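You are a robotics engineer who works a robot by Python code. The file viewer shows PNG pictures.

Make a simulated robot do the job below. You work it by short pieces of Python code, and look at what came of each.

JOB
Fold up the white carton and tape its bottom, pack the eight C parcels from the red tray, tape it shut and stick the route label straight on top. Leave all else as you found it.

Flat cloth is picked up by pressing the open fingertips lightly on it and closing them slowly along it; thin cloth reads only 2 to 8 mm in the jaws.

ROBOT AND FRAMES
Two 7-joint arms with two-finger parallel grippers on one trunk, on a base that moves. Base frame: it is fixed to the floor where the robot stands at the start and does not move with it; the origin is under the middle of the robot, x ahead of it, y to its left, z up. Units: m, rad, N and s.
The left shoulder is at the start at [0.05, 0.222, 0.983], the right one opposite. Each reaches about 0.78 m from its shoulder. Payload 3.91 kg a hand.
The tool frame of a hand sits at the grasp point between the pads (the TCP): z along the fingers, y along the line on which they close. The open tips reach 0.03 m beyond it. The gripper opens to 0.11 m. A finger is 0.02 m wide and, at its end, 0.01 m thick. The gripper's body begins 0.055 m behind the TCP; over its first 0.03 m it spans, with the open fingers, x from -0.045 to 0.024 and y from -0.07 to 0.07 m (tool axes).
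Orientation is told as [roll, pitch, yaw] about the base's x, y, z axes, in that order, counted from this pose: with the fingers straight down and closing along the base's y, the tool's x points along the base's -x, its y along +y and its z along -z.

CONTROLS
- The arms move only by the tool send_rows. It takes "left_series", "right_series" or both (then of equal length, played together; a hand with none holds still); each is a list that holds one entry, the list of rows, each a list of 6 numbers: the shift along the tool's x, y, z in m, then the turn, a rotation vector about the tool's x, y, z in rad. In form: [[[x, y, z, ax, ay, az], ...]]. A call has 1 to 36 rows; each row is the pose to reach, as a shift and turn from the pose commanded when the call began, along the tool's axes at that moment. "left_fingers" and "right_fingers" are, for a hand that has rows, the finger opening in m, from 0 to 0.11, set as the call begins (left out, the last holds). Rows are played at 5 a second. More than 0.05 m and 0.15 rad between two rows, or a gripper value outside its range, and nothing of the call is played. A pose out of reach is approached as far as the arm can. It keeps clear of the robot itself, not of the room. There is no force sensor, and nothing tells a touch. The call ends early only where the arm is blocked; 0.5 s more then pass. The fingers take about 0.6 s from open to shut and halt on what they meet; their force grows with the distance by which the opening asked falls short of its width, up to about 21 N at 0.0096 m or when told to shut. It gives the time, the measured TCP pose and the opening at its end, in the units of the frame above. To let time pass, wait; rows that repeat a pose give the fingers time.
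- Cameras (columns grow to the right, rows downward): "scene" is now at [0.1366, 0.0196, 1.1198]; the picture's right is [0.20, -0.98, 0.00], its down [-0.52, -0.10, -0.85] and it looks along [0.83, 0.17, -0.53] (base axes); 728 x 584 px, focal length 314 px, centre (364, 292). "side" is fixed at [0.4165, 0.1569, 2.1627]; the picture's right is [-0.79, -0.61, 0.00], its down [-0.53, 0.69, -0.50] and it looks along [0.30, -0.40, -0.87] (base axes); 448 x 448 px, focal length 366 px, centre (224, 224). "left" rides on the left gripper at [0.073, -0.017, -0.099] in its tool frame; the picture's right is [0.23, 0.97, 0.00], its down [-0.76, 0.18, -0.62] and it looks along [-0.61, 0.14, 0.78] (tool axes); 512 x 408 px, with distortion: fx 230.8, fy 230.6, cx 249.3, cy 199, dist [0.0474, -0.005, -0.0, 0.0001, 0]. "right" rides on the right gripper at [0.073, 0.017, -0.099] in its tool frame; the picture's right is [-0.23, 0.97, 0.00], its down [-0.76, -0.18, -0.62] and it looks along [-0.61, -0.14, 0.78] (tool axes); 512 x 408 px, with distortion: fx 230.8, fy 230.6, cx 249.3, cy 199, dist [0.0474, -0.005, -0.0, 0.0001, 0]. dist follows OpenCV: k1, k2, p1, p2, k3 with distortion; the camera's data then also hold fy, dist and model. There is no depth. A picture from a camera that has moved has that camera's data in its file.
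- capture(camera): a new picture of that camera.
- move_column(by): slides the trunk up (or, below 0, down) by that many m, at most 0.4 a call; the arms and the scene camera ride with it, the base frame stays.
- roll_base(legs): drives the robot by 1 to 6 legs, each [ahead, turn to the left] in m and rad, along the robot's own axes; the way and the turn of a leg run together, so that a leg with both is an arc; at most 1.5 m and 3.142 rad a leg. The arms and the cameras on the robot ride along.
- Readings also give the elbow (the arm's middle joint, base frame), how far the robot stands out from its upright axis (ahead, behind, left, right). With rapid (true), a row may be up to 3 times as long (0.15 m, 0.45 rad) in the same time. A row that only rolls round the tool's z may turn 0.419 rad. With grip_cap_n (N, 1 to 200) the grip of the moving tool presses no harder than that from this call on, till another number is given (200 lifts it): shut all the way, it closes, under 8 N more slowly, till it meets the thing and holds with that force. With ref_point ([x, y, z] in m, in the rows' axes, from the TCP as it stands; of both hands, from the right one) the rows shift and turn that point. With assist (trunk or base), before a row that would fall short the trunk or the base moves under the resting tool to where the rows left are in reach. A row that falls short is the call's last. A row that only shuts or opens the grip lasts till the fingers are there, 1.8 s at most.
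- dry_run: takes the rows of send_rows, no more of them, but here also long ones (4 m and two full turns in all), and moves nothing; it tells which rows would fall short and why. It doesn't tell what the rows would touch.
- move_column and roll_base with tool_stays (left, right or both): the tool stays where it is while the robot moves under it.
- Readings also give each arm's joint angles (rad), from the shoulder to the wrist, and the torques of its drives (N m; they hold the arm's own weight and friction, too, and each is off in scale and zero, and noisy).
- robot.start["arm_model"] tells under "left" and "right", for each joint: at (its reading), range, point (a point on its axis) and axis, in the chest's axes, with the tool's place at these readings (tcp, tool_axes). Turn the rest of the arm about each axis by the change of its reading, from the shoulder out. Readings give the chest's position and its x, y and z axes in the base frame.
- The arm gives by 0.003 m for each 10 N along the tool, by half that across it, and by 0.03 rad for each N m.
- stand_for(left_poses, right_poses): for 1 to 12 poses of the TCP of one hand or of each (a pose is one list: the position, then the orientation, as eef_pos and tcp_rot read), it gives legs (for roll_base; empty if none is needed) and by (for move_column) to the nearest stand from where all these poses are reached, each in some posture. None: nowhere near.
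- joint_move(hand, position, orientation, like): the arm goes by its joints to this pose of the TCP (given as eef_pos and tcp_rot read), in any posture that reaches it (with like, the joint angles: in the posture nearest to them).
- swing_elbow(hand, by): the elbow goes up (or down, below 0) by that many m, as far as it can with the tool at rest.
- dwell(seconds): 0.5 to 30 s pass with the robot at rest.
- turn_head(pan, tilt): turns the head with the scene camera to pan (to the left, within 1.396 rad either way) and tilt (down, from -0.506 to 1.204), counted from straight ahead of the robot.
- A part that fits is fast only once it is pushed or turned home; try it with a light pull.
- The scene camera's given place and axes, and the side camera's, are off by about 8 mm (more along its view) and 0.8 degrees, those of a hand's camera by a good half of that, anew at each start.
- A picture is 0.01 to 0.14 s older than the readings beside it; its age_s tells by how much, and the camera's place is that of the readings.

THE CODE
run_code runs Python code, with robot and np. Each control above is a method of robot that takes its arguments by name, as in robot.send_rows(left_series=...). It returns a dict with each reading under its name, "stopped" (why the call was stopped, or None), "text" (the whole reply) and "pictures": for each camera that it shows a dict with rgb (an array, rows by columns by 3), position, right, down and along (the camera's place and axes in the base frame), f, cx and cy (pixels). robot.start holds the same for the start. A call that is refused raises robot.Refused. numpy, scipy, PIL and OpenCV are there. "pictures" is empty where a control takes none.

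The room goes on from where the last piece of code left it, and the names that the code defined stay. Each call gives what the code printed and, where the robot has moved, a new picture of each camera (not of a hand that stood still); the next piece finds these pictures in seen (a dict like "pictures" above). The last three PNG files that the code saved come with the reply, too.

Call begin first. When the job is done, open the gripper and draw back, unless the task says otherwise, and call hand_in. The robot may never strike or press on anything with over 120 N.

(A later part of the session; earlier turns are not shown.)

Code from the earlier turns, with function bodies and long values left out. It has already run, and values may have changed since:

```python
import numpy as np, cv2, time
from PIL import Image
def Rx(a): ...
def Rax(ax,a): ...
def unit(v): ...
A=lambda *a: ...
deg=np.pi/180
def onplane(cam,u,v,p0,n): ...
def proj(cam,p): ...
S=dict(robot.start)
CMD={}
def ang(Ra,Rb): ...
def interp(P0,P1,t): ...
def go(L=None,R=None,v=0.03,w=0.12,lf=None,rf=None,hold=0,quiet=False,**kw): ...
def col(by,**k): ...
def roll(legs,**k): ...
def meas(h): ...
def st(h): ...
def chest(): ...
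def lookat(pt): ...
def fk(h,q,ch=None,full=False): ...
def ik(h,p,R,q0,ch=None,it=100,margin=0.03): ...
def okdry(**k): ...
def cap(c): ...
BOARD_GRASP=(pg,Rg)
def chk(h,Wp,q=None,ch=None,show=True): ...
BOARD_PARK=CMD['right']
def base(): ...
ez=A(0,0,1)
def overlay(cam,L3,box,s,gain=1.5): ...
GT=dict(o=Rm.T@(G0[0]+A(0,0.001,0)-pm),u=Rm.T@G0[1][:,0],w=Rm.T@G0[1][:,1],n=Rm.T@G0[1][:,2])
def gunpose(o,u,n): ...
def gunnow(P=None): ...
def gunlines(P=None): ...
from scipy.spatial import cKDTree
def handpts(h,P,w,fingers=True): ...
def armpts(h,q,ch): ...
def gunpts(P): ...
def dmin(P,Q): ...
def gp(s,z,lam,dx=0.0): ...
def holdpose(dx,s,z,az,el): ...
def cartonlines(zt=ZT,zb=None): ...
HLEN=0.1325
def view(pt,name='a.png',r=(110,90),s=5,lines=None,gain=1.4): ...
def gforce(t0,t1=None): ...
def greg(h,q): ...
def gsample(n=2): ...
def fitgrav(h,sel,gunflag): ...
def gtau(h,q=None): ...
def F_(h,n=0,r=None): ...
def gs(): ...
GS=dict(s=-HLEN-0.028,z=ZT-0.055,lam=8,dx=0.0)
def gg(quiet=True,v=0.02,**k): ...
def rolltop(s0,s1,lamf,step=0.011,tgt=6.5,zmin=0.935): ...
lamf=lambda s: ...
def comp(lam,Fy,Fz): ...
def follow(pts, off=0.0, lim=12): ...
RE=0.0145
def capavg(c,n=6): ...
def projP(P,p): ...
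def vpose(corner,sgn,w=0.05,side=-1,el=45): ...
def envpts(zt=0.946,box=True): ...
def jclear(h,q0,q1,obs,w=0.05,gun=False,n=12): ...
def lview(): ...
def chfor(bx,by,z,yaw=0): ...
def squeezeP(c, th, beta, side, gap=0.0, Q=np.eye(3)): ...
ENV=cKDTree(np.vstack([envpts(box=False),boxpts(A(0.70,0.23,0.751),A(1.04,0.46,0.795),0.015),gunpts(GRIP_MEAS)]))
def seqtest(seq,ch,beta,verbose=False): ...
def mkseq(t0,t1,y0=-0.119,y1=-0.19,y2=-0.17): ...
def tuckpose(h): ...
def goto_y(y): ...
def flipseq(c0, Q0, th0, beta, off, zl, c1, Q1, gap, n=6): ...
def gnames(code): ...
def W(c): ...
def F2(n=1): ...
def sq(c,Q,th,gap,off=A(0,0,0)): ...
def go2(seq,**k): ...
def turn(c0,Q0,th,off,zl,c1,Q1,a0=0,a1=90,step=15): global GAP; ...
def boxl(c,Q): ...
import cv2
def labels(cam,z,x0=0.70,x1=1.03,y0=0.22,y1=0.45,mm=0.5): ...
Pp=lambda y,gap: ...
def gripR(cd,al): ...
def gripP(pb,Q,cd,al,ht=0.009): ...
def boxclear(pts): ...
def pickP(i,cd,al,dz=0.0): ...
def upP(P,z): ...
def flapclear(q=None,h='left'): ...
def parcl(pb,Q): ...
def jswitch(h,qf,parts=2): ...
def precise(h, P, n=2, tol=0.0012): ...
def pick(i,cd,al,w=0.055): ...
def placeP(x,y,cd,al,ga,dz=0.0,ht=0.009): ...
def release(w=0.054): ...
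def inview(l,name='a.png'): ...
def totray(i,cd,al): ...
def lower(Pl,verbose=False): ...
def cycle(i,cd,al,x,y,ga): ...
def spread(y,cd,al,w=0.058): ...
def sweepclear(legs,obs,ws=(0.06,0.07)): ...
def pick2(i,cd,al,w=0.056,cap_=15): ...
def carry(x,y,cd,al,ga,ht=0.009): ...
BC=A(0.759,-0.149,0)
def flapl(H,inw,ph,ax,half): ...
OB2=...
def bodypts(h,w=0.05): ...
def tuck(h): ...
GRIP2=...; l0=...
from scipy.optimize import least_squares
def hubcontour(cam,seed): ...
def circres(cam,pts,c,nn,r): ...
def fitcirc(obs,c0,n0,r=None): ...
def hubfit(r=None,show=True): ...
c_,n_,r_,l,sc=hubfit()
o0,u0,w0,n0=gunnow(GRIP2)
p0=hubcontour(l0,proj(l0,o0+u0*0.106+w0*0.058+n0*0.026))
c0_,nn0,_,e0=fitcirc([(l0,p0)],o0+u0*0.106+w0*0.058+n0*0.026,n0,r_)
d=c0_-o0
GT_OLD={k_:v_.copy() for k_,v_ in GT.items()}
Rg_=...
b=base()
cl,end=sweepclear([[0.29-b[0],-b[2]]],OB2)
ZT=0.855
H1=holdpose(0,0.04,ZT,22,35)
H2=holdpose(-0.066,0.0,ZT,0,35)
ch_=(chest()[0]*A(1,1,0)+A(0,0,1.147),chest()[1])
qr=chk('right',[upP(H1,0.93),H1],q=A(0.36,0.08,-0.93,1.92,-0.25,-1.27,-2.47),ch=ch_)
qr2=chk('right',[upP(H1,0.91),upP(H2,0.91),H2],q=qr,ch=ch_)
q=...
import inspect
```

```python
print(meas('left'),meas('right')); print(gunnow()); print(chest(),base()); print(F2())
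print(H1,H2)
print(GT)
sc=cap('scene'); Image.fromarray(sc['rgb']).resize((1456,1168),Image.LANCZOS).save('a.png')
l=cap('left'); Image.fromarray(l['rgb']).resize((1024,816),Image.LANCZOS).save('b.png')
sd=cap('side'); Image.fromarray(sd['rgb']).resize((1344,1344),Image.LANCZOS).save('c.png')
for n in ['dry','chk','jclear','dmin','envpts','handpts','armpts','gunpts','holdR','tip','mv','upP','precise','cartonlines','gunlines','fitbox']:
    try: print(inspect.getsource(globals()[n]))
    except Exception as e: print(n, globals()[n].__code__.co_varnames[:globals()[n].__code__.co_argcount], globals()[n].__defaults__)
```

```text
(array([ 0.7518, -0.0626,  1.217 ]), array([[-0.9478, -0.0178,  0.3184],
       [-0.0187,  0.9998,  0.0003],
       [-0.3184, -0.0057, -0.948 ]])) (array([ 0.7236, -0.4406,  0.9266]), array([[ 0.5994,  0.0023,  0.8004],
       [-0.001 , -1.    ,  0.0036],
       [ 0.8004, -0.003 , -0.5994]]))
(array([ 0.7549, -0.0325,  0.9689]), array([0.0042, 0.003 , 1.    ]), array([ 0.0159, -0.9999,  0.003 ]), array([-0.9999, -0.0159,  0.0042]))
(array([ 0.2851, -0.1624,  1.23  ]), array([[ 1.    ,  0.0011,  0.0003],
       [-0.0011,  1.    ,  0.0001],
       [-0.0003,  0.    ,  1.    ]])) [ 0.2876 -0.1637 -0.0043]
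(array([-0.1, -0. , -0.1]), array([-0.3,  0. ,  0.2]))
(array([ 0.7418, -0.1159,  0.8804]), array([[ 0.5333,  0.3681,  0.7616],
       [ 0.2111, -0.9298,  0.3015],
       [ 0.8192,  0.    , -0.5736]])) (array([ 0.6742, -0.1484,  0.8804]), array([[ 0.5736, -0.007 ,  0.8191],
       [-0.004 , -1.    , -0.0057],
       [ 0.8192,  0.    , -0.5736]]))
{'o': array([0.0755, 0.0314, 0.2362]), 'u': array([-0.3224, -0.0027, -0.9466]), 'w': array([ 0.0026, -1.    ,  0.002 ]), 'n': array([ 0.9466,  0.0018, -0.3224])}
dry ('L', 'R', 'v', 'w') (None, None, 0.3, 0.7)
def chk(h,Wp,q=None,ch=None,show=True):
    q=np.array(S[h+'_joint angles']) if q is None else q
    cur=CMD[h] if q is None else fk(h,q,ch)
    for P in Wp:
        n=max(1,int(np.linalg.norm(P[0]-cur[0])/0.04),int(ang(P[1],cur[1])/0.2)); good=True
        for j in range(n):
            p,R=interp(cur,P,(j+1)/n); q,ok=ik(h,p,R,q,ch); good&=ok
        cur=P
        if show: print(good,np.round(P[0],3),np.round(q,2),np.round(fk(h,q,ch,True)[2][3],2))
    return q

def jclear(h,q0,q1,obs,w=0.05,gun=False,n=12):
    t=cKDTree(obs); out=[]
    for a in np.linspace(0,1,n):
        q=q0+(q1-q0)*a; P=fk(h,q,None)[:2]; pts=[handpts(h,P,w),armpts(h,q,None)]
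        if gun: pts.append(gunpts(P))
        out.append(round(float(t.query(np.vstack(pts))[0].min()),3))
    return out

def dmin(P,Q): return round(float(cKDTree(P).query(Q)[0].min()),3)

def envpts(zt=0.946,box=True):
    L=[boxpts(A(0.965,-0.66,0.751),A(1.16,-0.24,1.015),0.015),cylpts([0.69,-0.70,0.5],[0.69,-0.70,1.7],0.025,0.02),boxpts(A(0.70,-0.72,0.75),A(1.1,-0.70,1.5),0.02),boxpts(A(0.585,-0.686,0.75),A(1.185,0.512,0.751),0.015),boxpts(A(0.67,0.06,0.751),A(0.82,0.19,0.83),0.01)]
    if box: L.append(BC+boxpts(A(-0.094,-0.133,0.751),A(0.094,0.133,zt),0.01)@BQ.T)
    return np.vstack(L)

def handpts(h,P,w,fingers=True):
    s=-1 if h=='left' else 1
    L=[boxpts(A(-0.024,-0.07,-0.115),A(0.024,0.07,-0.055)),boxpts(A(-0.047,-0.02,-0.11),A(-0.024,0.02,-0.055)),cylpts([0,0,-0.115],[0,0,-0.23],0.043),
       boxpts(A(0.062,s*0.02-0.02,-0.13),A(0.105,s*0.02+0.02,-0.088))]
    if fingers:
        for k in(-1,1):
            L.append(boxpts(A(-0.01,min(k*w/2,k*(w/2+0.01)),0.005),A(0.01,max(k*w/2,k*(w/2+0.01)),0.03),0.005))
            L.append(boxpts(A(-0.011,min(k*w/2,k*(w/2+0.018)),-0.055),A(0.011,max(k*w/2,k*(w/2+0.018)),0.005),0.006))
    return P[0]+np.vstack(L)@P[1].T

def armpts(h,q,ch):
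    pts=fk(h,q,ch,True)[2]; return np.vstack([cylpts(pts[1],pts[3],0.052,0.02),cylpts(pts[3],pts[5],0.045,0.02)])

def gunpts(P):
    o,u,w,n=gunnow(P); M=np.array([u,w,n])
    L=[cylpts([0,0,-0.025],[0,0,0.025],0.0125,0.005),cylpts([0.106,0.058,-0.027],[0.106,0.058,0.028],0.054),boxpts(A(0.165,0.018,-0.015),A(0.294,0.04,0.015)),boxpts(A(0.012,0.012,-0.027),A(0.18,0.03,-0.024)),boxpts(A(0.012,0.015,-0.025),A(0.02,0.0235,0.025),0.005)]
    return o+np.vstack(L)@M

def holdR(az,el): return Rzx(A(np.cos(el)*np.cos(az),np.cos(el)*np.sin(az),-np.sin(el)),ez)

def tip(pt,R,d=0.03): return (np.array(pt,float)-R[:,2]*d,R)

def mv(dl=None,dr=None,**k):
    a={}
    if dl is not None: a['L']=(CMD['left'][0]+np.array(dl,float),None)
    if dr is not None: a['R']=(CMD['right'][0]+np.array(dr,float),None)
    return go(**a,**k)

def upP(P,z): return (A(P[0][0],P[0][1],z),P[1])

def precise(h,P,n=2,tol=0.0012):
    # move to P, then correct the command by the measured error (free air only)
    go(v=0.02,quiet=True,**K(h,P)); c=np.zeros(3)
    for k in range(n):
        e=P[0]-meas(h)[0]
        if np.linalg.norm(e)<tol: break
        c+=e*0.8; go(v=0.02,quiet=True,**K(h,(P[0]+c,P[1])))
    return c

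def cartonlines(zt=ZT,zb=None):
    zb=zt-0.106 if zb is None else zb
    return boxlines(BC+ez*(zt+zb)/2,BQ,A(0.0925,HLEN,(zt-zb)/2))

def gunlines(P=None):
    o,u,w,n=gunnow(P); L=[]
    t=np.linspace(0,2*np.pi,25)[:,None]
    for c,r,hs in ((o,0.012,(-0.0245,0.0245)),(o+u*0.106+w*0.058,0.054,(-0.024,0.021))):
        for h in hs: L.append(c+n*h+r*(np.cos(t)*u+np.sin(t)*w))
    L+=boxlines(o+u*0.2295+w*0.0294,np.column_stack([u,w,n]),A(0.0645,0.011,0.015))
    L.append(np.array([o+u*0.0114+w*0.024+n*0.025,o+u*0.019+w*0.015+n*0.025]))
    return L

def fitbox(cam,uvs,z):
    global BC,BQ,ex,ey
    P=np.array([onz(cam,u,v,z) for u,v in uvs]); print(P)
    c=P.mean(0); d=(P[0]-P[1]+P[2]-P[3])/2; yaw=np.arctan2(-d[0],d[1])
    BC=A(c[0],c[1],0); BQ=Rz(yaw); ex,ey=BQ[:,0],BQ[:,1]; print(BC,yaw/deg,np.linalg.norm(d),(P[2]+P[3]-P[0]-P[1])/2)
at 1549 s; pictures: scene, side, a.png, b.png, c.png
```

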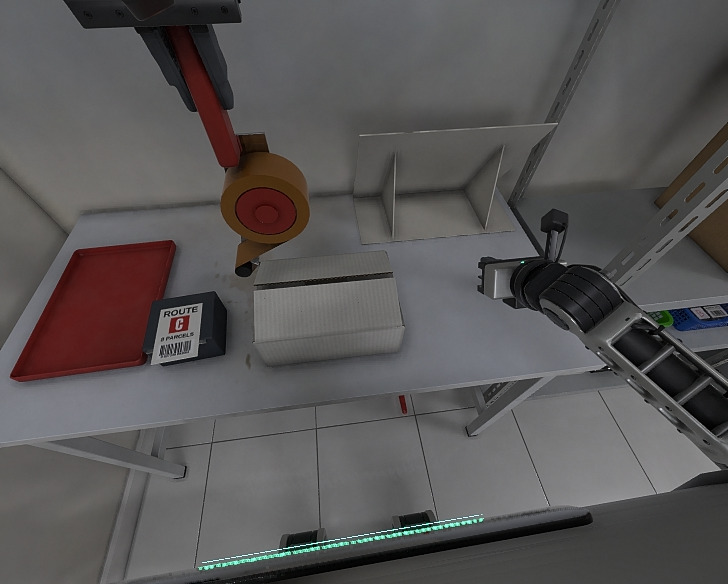

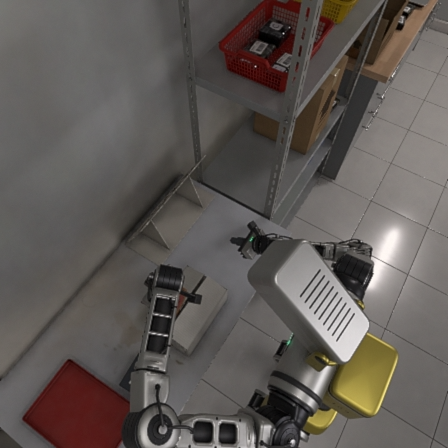

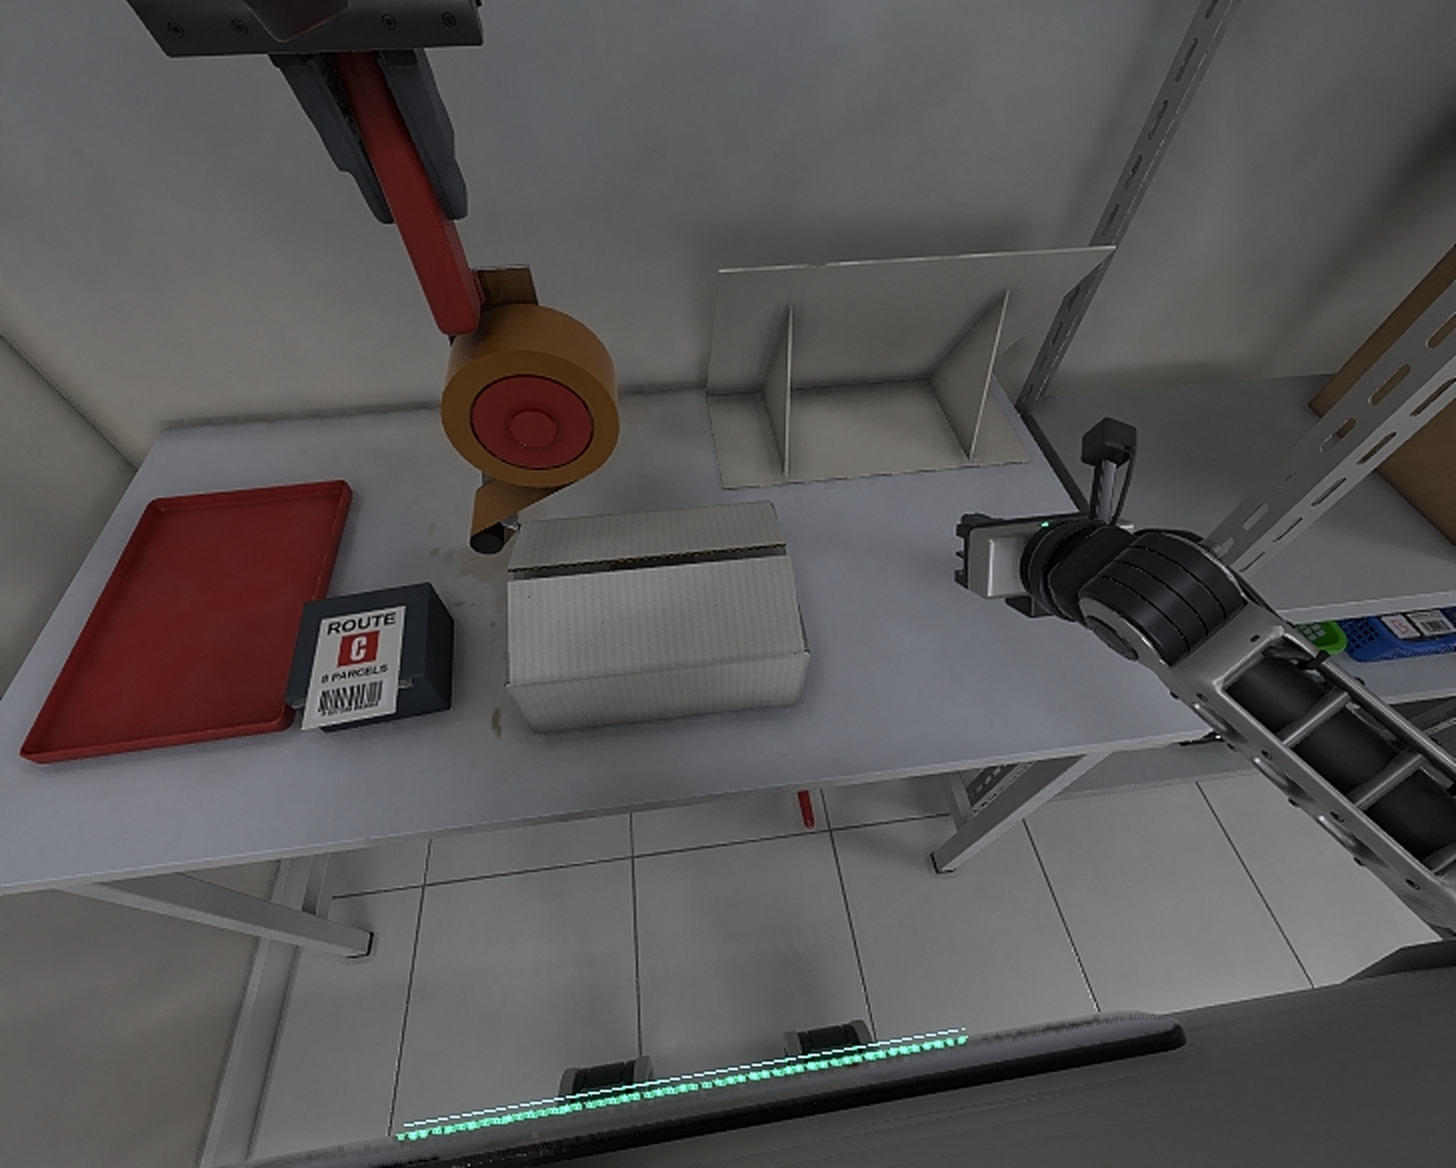

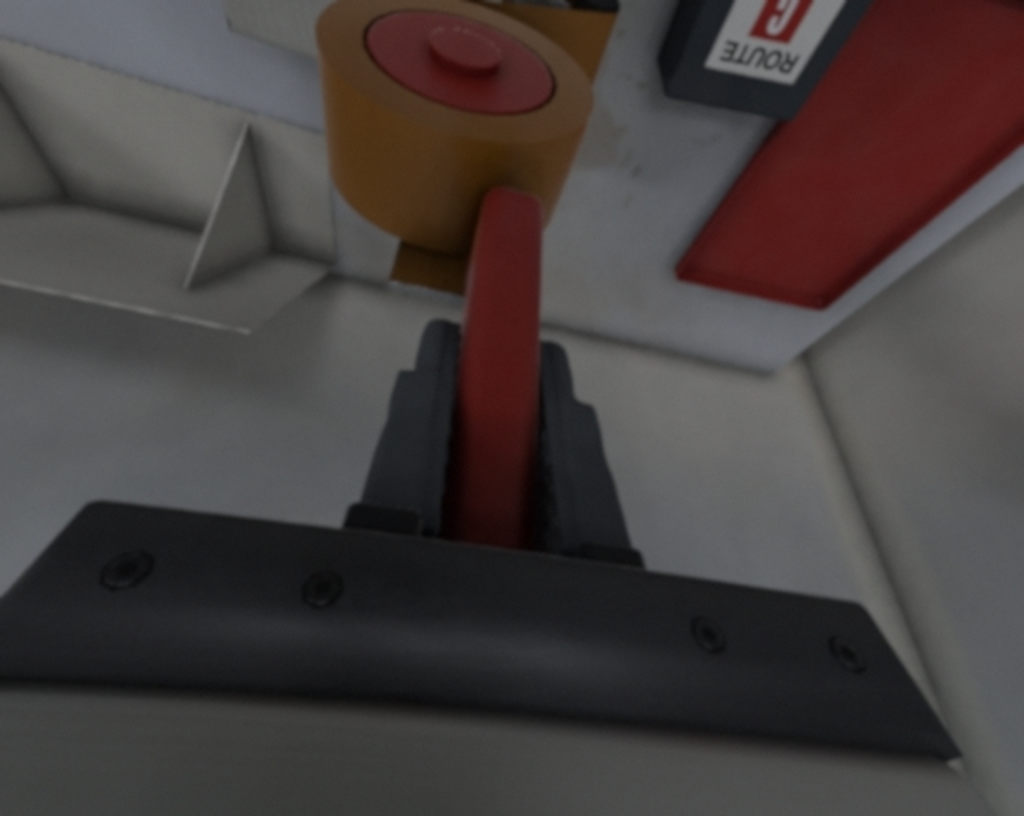

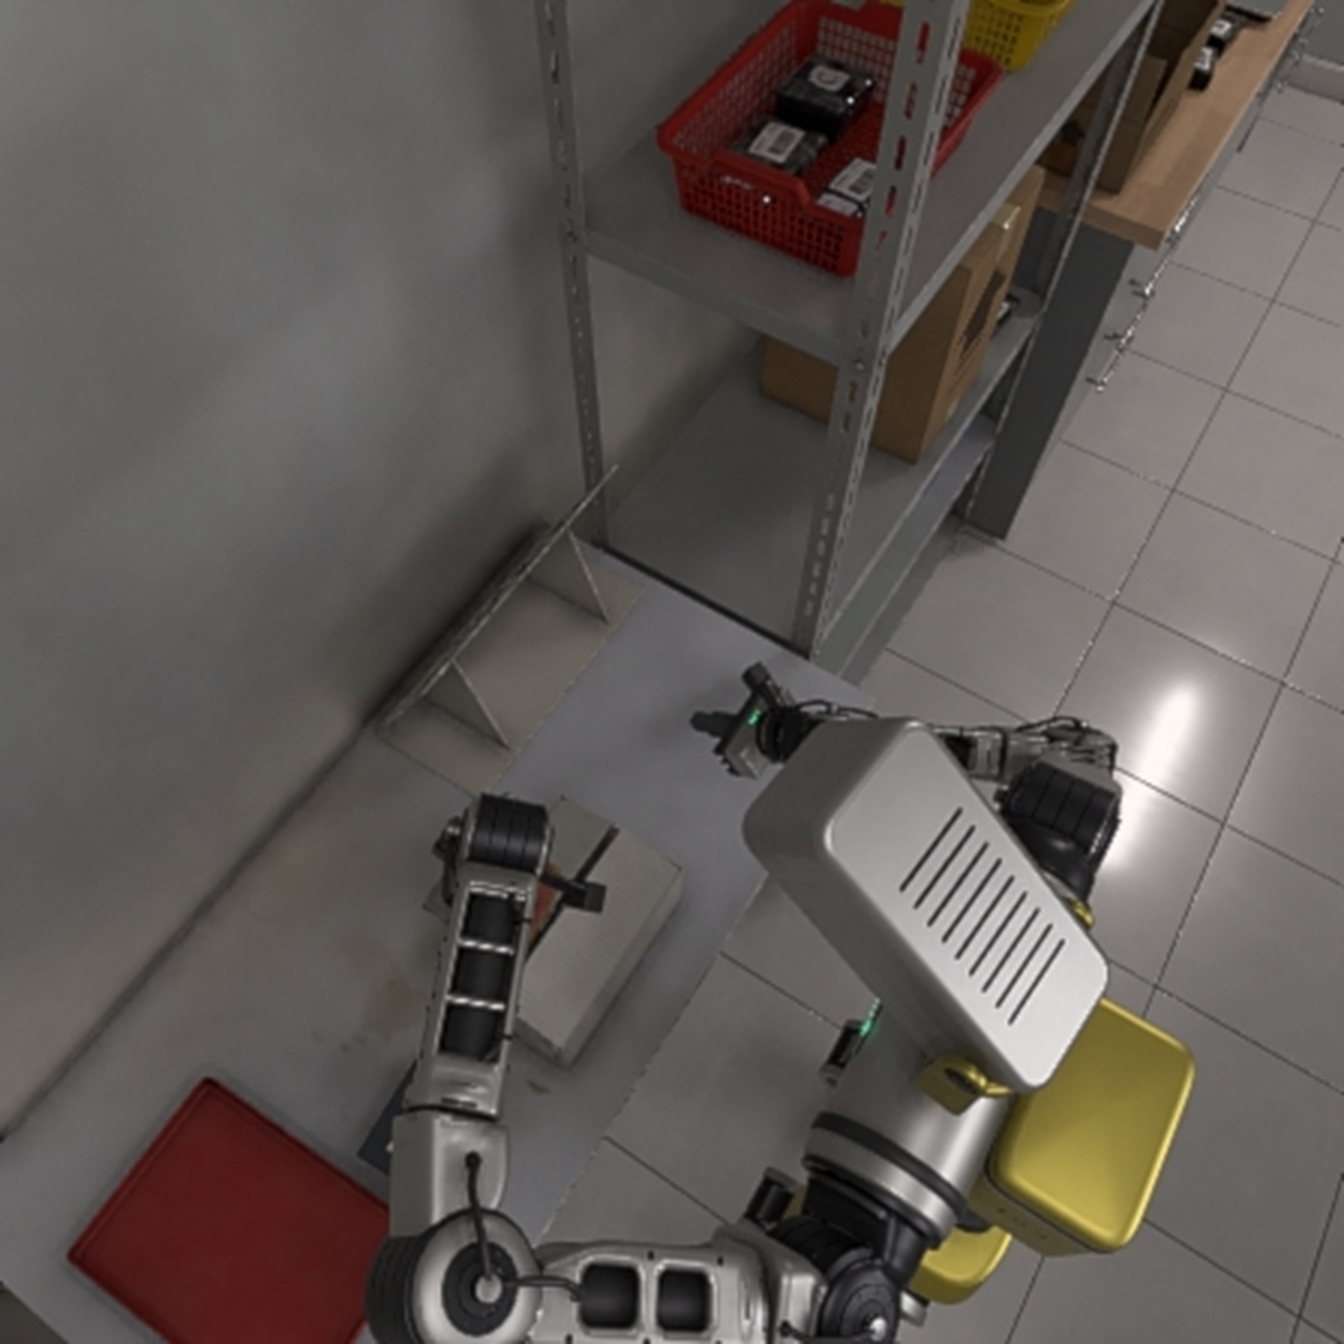

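```python
PL=(CMD['left'][0]+A(0,0,0.07),CMD['left'][1]); PR=(CMD['right'][0]+A(-0.03,0.02,0.09),CMD['right'][1])
if okdry(L=PL,R=PR):
    go(L=PL,R=PR,v=0.06)
    col(1.147-chest()[0][2])
print(chest()[0],gunnow()[0],meas('right')[0],F2())
print(S['left_joint angles'],S['right_joint angles'])
q=chk('right',[upP(H1,0.96),H1])
q=chk('left',[gp(-0.05,0.96,8),gp(-0.17,0.96,8),gp(-0.17,0.805,8),gp(-0.147,0.805,8)])
```

```text
L p=[ 0.7525 -0.0622  1.2859] z=[ 0.32 -0.   -0.95] y=[-0.02  1.   -0.01] w=0.0219 err=[ 1.1  0.2 -0.9] 0.002 q=[ 2.34  0.47 -1.83  1.56  1.96 -1.53  1.05] el=[0.54 0.18 1.42]
R p=[ 0.6921 -0.4224  1.0148] z=[ 0.8  0.  -0.6] y=[ 0. -1. -0.] w=0.0002 err=[-1.2 -1.8 -1.9] 0.002 q=[-0.07  0.82 -0.18  2.46  0.26 -1.29 -2.41] el=[ 0.34 -0.6   1.02]
chest [0.2985, -0.1375, 1.1507] [-0.39, 0.093]
[ 0.2854 -0.163   1.1507] [ 0.7548 -0.0314  0.9553] [ 0.6934 -0.4218  0.9346] (array([-0. , -0. , -0.2]), array([-0.4,  0.1,  0.3]))
[2.346, 0.468, -1.845, 1.571, 1.97, -1.517, 1.052] [-0.077, 0.81, -0.173, 2.457, 0.255, -1.283, -2.419]
True [ 0.742 -0.116  0.96 ] [ 0.55  0.07 -0.9   2.01 -0.05 -1.49 -2.52] [ 0.5  -0.39  0.9 ]
True [ 0.742 -0.116  0.88 ] [ 0.43  0.14 -0.96  1.9  -0.14 -1.25 -2.45] [ 0.47 -0.41  0.88]
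True [ 0.754 -0.195  1.21 ] [ 2.29  0.15 -1.76  1.33  2.03 -1.42  1.17] [0.56 0.08 1.34]
True [ 0.753 -0.315  1.21 ] [ 2.24 -0.28 -1.74  0.83  2.05 -1.48  1.13] [ 0.56 -0.04  1.32]
True [ 0.753 -0.315  1.055] [ 2.06 -0.21 -1.92  1.21  1.9  -1.15  1.38] [ 0.59 -0.02  1.28]
True [ 0.753 -0.292  1.055] [ 2.08 -0.14 -1.93  1.31  1.89 -1.12  1.39] [ 0.59 -0.    1.29]
at 1552 s; pictures: scene, right, left, side
```

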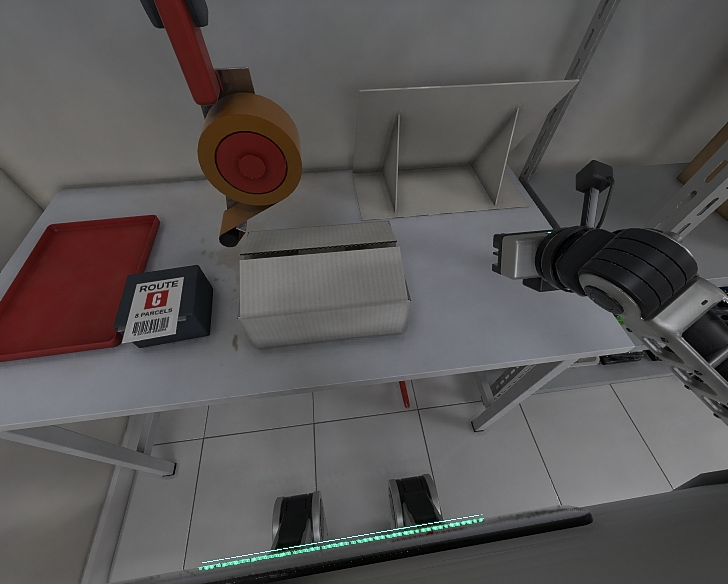

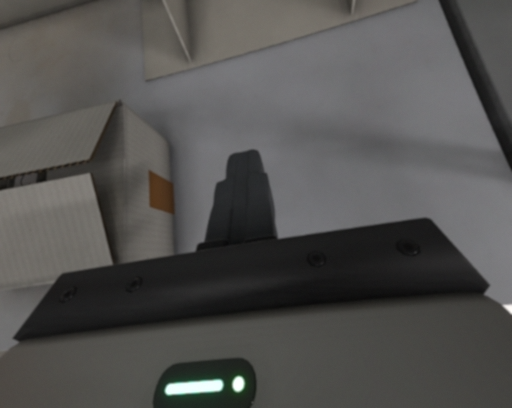

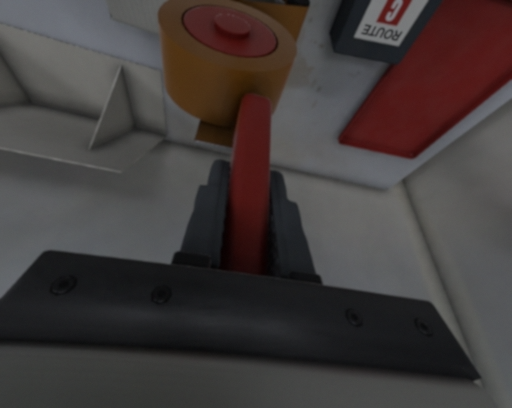

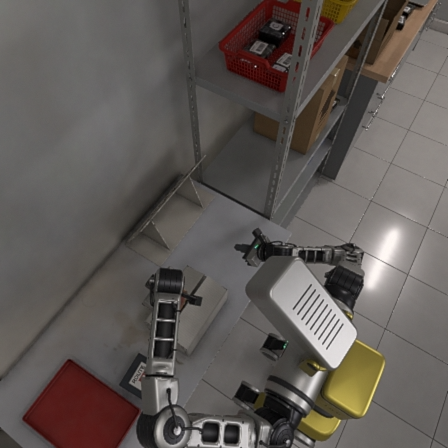

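```python
def pathclear(h,Wp,obs,w=0.08,gun=False,q=None,step=0.03):
    q=np.array(S[h+'_joint angles']) if q is None else q; cur=fk(h,q,None)[:2]; t=cKDTree(obs); 
    for P in Wp:
        n=max(1,int(np.linalg.norm(P[0]-cur[0])/step),int(ang(P[1],cur[1])/0.15)); good=True; d=[]
        for j in range(n):
            p,R=interp(cur,P,(j+1)/n); q,ok=ik(h,p,R,q,None); good&=ok
            pts=[handpts(h,(p,R),w),armpts(h,q,None)]+([gunpts((p,R))] if gun else [])
            d.append(t.query(np.vstack(pts))[0].min())
        cur=P; print(good,np.round(P[0],3),np.round(q,2),'clear',round(min(d),3))
    return q
def sidepts(h,q,w=0.08,gun=False):
    P=fk(h,q,None)[:2]; return np.vstack([handpts(h,P,w),armpts(h,q,None)]+([gunpts(P)] if gun else []))
G0=gp(0.20,0.98,8,0.07)
ql=pathclear('left',[G0],envpts(0.89),w=0.022,gun=True)
qr=pathclear('right',[(A(0.66,-0.33,0.96),CMD['right'][1]),upP(H1,0.94),H1],sidepts('left',ql,0.022,True))
ql2=pathclear('left',[gp(-0.175,0.98,8,0.07),gp(-0.175,0.92,8,0.0),gp(-0.175,0.805,8),gp(-0.147,0.805,8),gp(-0.147,0.87,8),gp(-0.082,0.868,8)],sidepts('right',qr),w=0.022,gun=True,q=ql)
ql2=pathclear('left',[gp(-0.175,0.98,8,0.07),gp(-0.175,0.92,8,0.0),gp(-0.175,0.805,8)],envpts(0.86),w=0.022,gun=True,q=ql)
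qr2=pathclear('right',[upP(H1,0.91),upP(H2,0.91),H2],sidepts('left',chk('left',[gp(-0.082,0.868,8)],ql2,show=False),0.022,True),q=qr)
```

```text
True [0.826 0.055 1.23 ] [ 2.26  0.63 -1.84  1.23  1.97 -1.55  0.61] clear 0.058
False [ 0.66 -0.33  0.96] [ 0.53  0.75 -0.91  2.48  0.08 -1.67 -2.03] clear 0.284
False [ 0.742 -0.116  0.94 ] [ 0.8   0.25 -1.18  1.99  0.09 -1.43 -2.18] clear 0.104
True [ 0.742 -0.116  0.88 ] [ 0.71  0.27 -1.25  1.9  -0.03 -1.28 -2.12] clear 0.119
False [ 0.823 -0.32   1.23 ] [ 2.15 -0.37 -1.69  0.46  1.95 -1.53  0.91] clear 0.06
False [ 0.753 -0.32   1.17 ] [ 2.09 -0.25 -1.59  0.95  1.8  -1.5   1.24] clear 0.109
True [ 0.753 -0.32   1.055] [ 1.92 -0.2  -1.73  1.18  1.68 -1.29  1.41] clear 0.088
True [ 0.753 -0.292  1.055] [ 1.93 -0.1  -1.74  1.31  1.67 -1.28  1.43] clear 0.066
True [ 0.753 -0.292  1.12 ] [ 2.02 -0.11 -1.65  1.21  1.75 -1.39  1.35] clear 0.082
True [ 0.754 -0.227  1.118] [ 2.03  0.11 -1.66  1.45  1.74 -1.38  1.36] clear 0.029
False [ 0.823 -0.32   1.23 ] [ 2.15 -0.37 -1.69  0.46  1.95 -1.53  0.91] clear 0.108
False [ 0.753 -0.32   1.17 ] [ 2.09 -0.25 -1.59  0.95  1.8  -1.5   1.24] clear 0.061
True [ 0.753 -0.32   1.055] [ 1.92 -0.2  -1.73  1.18  1.68 -1.29  1.41] clear 0.03
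True [ 0.742 -0.116  0.91 ] [ 0.75  0.26 -1.22  1.95  0.03 -1.35 -2.15] clear 0.023
True [ 0.674 -0.148  0.91 ] [ 0.61  0.16 -1.3   2.09 -0.3  -1.83 -1.92] clear 0.042
True [ 0.674 -0.148  0.88 ] [ 0.58  0.19 -1.34  2.04 -0.34 -1.76 -1.87] clear 0.036
at 1552 s; pictures: none, as the robot has not moved
```

```python
G0=gp(0.20,0.97,8,0.035)
ql=pathclear('left',[G0],envpts(0.89),w=0.022,gun=True)
RW=[(A(0.735,-0.35,0.96),CMD['right'][1]),upP(H1,0.94)]
qr=pathclear('right',RW,np.vstack([sidepts('left',ql,0.022,True),envpts(0.89)]))
qr=chk('right',[H1],qr)
ql2=pathclear('left',[gp(-0.10,0.97,8,0.035),gp(-0.175,0.92,8,0.0),gp(-0.175,0.805,8)],np.vstack([sidepts('right',qr),envpts(0.86)]),w=0.022,gun=True,q=ql)
if okdry(L=G0):
    go(L=G0,v=0.06)
    if okdry(R=RW): go(R=RW,v=0.07,w=0.3,rf=0.08)
print(F2())
sc,im=view(BC+ez*0.86,r=(130,100),s=5,lines=cartonlines())
```

```text
True [0.791 0.055 1.22 ] [ 2.31  0.74 -1.84  1.45  1.97 -1.53  0.72] clear 0.056
True [ 0.735 -0.35   0.96 ] [ 0.32  0.57 -0.48  2.35  0.13 -1.55 -2.43] clear 0.048
True [ 0.742 -0.116  0.94 ] [ 0.54  0.1  -0.93  1.99 -0.06 -1.43 -2.48] clear 0.025
True [ 0.742 -0.116  0.88 ] [ 0.45  0.15 -0.98  1.9  -0.14 -1.25 -2.43] [ 0.47 -0.41  0.89]
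True [ 0.789 -0.245  1.22 ] [ 2.24 -0.09 -1.77  0.94  2.05 -1.48  1.04] clear 0.024
True [ 0.753 -0.32   1.17 ] [ 2.2  -0.26 -1.78  0.95  2.03 -1.39  1.2 ] clear 0.061
True [ 0.753 -0.32   1.055] [ 2.06 -0.23 -1.92  1.18  1.91 -1.15  1.37] clear 0.03
L p=[0.7899 0.0531 1.2191] z=[ 0.32 -0.13 -0.94] y=[ 0.01  0.99 -0.14] w=0.0219 err=[-0.9 -1.7 -0.8] 0.009 q=[ 2.31  0.73 -1.84  1.45  1.97 -1.54  0.72] el=[0.51 0.24 1.3 ]
Traceback (most recent call last):
  File "code185", line 9, in <module>
    if okdry(R=RW): go(R=RW,v=0.07,w=0.3,rf=0.08)
                    ~~^^^^^^^^^^^^^^^^^^^^^^^^^^^
Refused: row 3 steps farther than a row can; nothing moved
at 1553 s; pictures: scene, left, side
```

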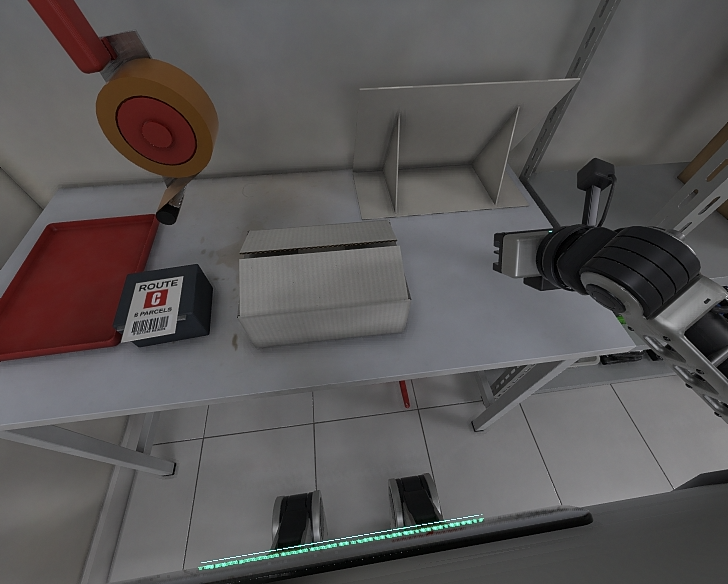

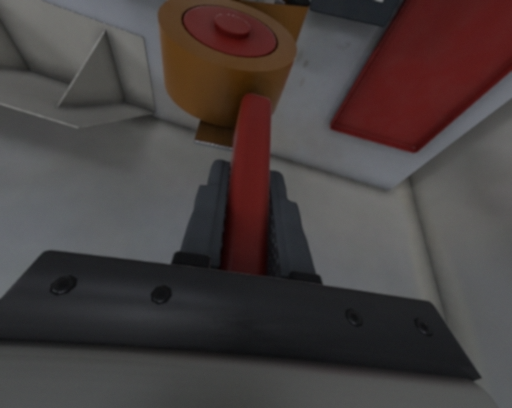

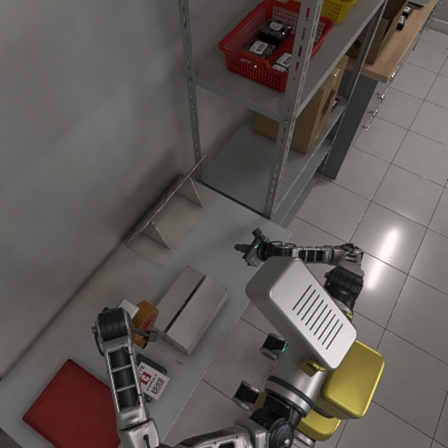

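```python
go(R=RW,v=0.025,w=0.1,rf=0.08)
print(F2())
sc,im=view(BC+ez*0.86,r=(130,100),s=5,lines=cartonlines())
```

```text
R p=[ 0.7438 -0.1144  0.9369] z=[ 0.76  0.3  -0.57] y=[ 0.37 -0.93  0.  ] w=0.0801 err=[ 2.   1.6 -3.1] 0.004 q=[ 0.54  0.1  -0.93  1.99 -0.06 -1.43 -2.48] el=[ 0.5 -0.4  0.9]
(array([-0. , -0.1, -0.4]), array([ 0.1, -0. ,  0. ]))
at 1557 s; pictures: scene, right, side, a.png
```

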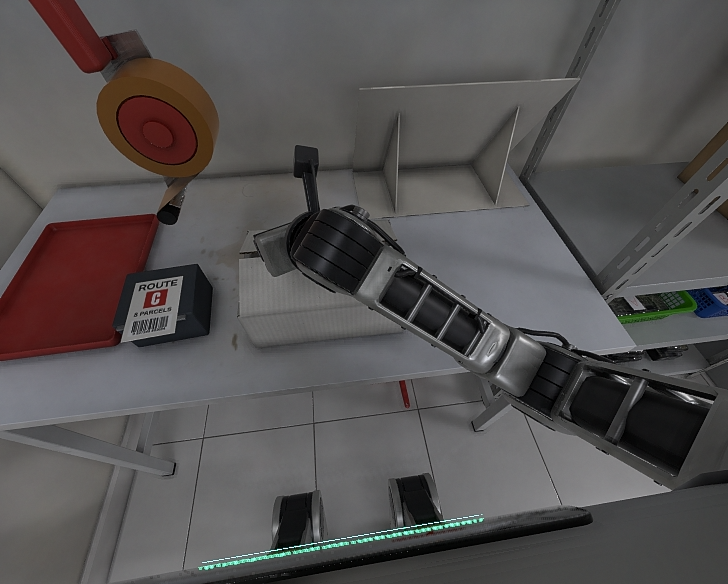

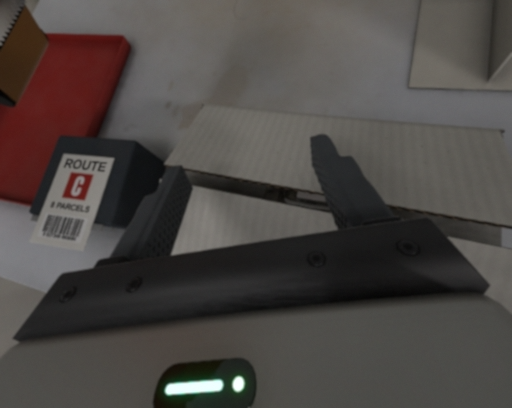

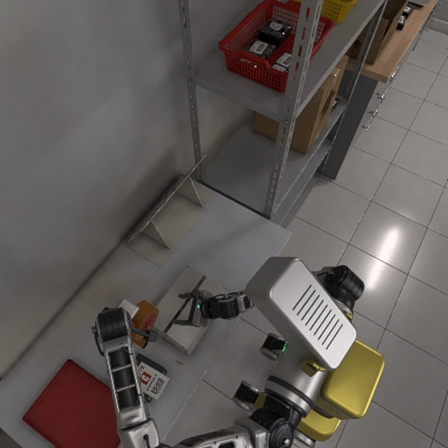

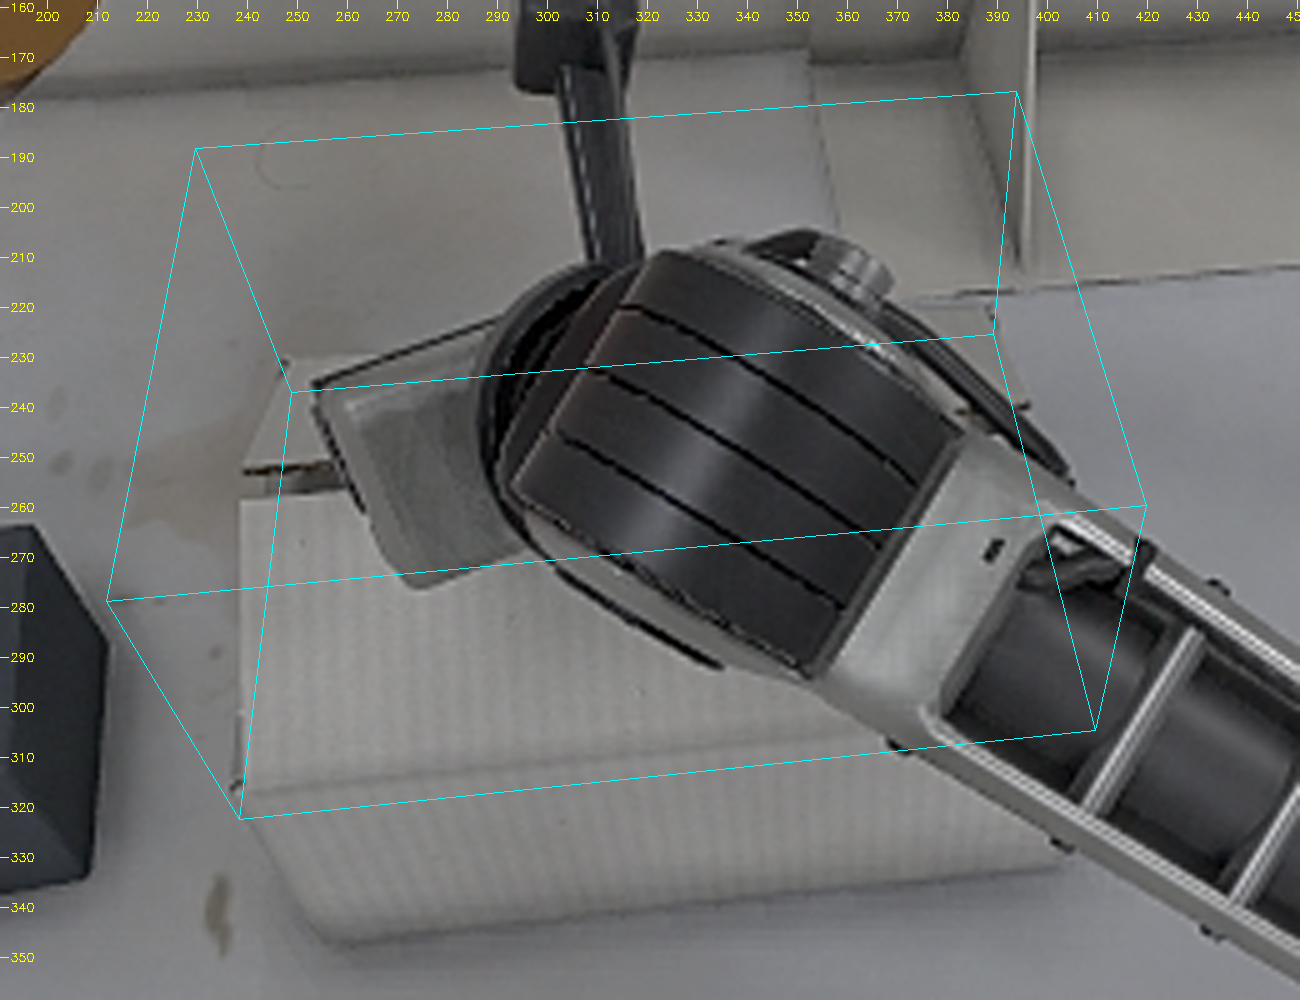

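```python
for dz in (0.035,0.022,0.012,0.006,0.002,-0.002):
    go(R=(H1[0]+A(-0.002,-0.001,dz),H1[1]),v=0.01,quiet=True); F=F_('right',1); print(dz,np.round(meas('right')[0]-H1[0],4),F)
    if abs(F[2])>16: break
sc,im=view(BC+ez*0.86,r=(130,100),s=5,lines=cartonlines(0.855))
r=cap('right'); Image.fromarray(overlay(r,cartonlines(0.855),(0,60,512,330),3,gain=1.4)).save('b.png')
```

```text
0.035 [-0.0019 -0.0004  0.033 ] [-0.5 -0.4  0.5]
0.022 [-0.0028 -0.0002  0.0201] [-1.6 -0.7 -1.7]
0.012 [-0.0035 -0.0004  0.0101] [-0.6 -0.3 -3. ]
0.006 [-0.0035 -0.001   0.0058] [-0.1 -0.  -3.9]
0.002 [-0.0039 -0.001   0.001 ] [-0.3 -0.1 -4.5]
-0.002 [-0.0036 -0.0005 -0.0014] [-0.4 -0.  -5.5]
at 1564 s; pictures: scene, right, side, a.png, b.png
```

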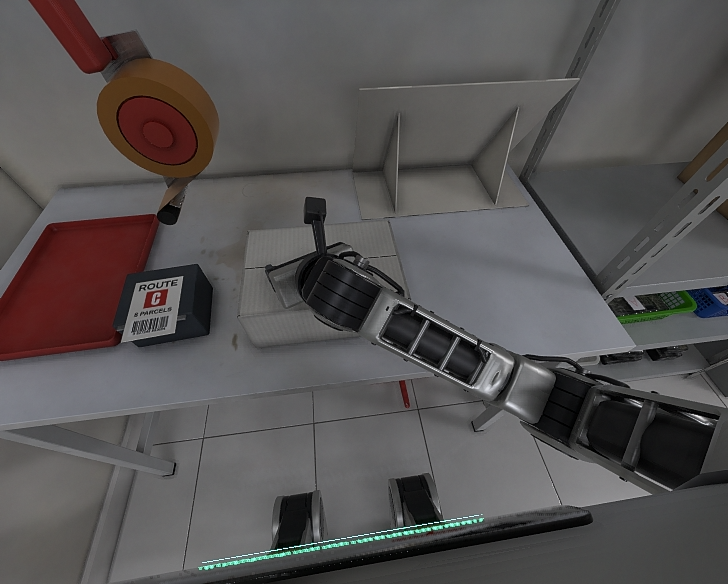

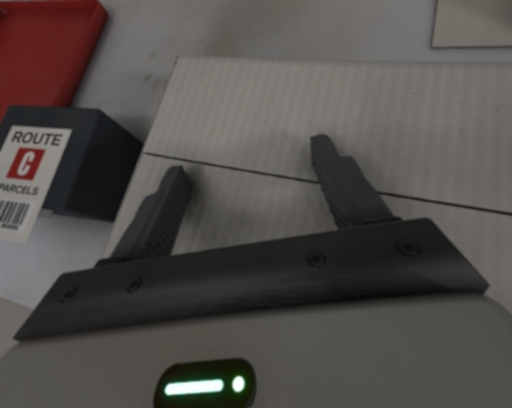

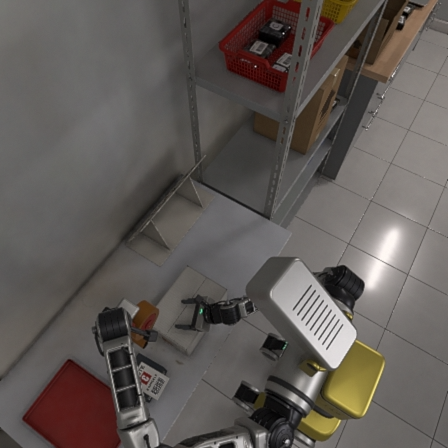

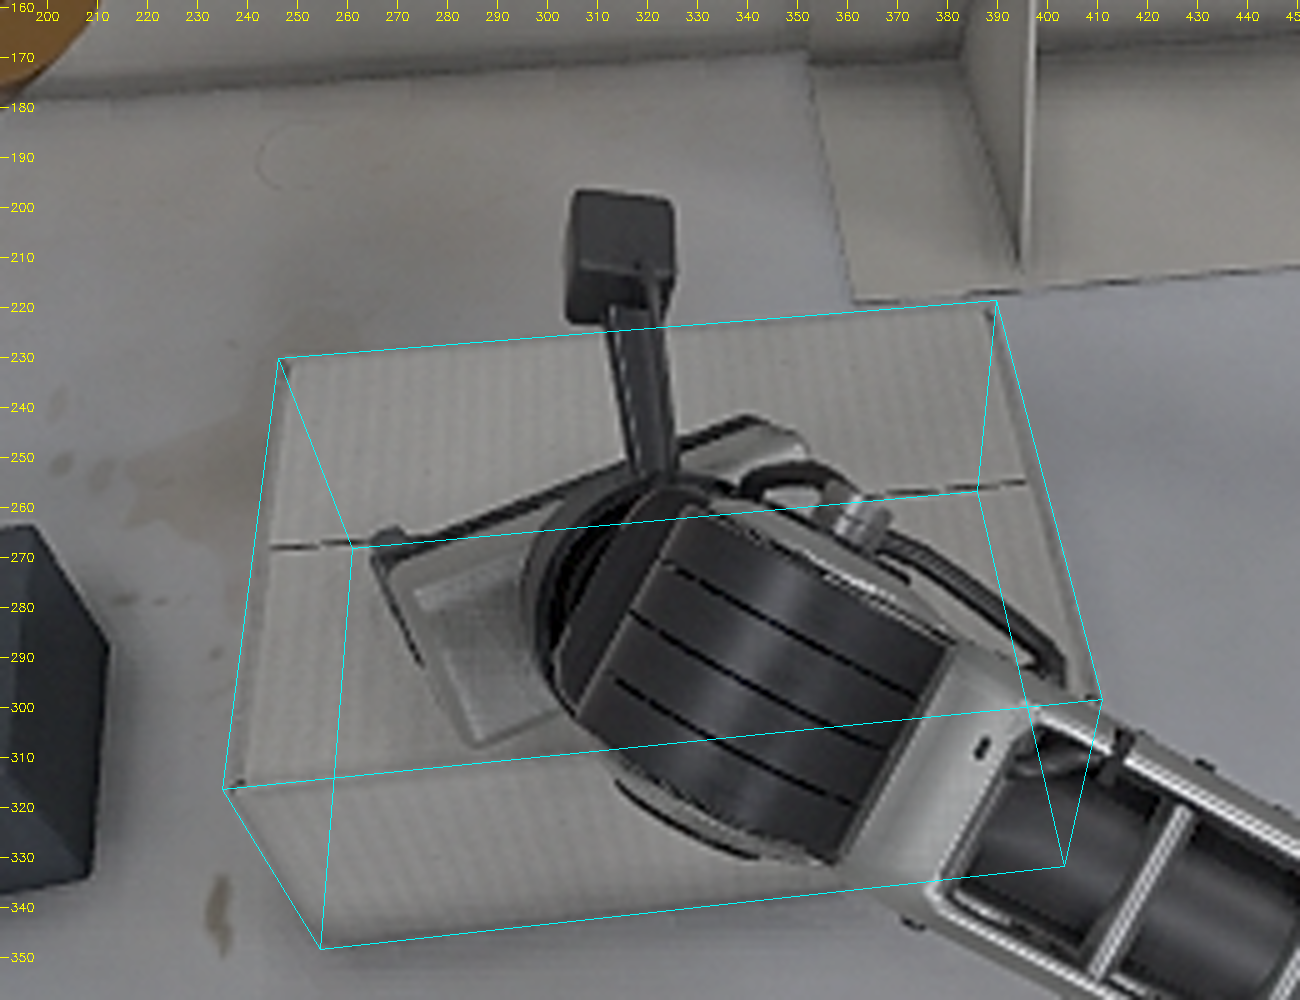

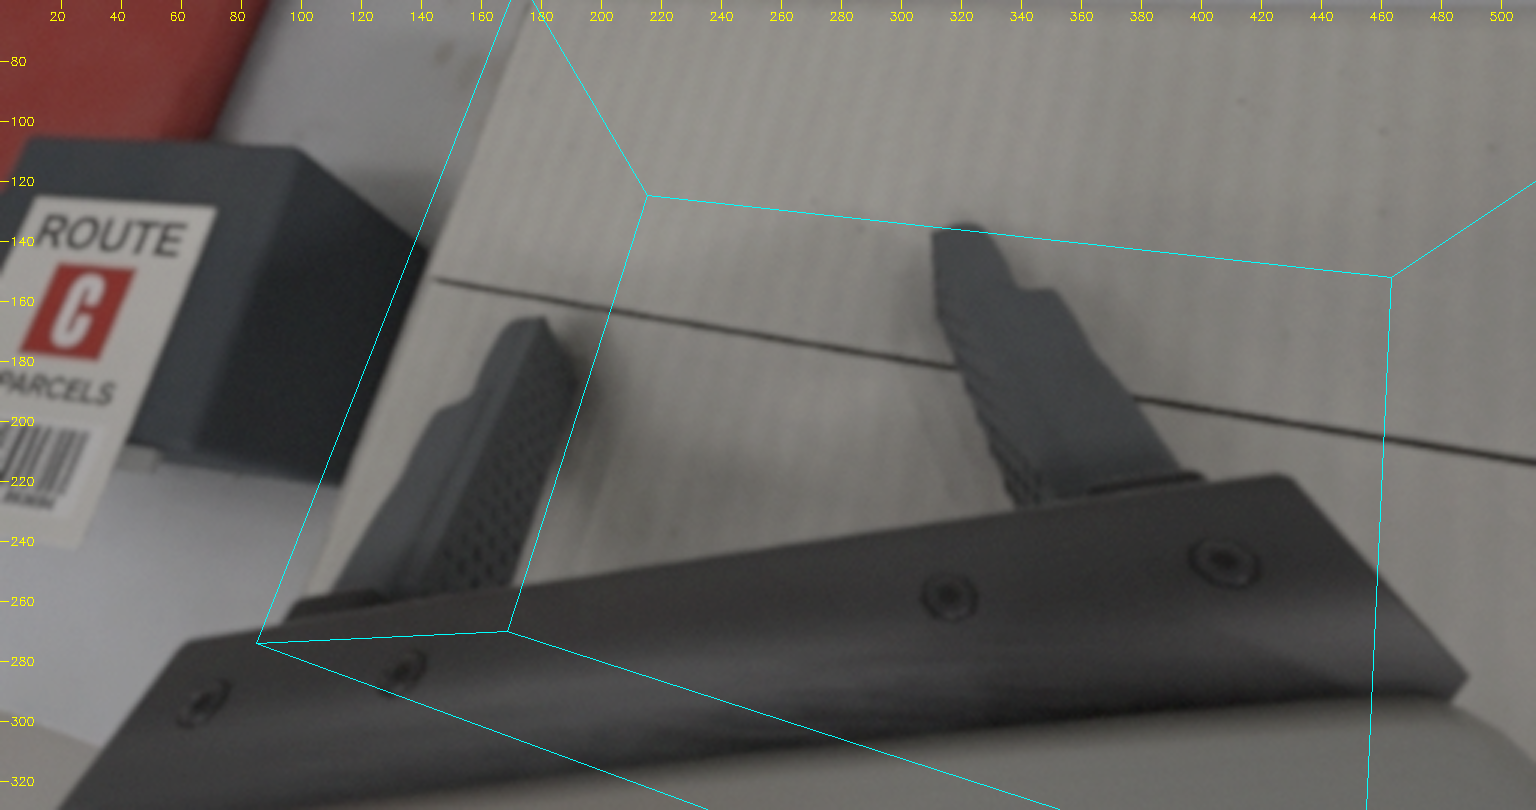

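```python
for dz in (-0.005,-0.0075,-0.010,-0.012):
    go(R=(H1[0]+A(-0.002,-0.001,dz),H1[1]),v=0.01,quiet=True); F=F_('right',1); print(dz,np.round(meas('right')[0]-H1[0],4),F)
    if abs(F[2])>14: break
qr=np.array(S['right_joint angles'])
LW=[gp(0.10,0.975,8,0.05),gp(-0.06,0.975,8,0.045),gp(-0.175,0.92,8,0.0),gp(-0.175,0.86,8)]
ql2=pathclear('left',LW,np.vstack([sidepts('right',qr),envpts(0.86)]),w=0.022,gun=True)
print(okdry(L=LW))
sc,im=view(BC+ez*0.86,r=(130,100),s=5,lines=cartonlines(0.855))
```

```text
-0.005 [-0.0044  0.0001 -0.0004] [  0.1  -0.1 -10. ]
-0.0075 [-0.0043  0.0004 -0.0006] [ -0.3   0.3 -12.6]
-0.01 [-0.0045  0.0004 -0.0008] [  0.    1.  -17.5]
True [ 0.805 -0.045  1.225] [ 2.27  0.47 -1.81  1.31  2.   -1.49  0.85] clear 0.061
True [ 0.799 -0.205  1.225] [ 2.24  0.02 -1.77  0.99  2.04 -1.49  0.99] clear 0.045
True [ 0.753 -0.32   1.17 ] [ 2.2  -0.26 -1.78  0.93  2.03 -1.4   1.19] clear 0.054
True [ 0.753 -0.32   1.11 ] [ 2.13 -0.23 -1.85  1.09  1.97 -1.26  1.29] clear 0.03
True
at 1567 s; pictures: scene, side, a.png
```

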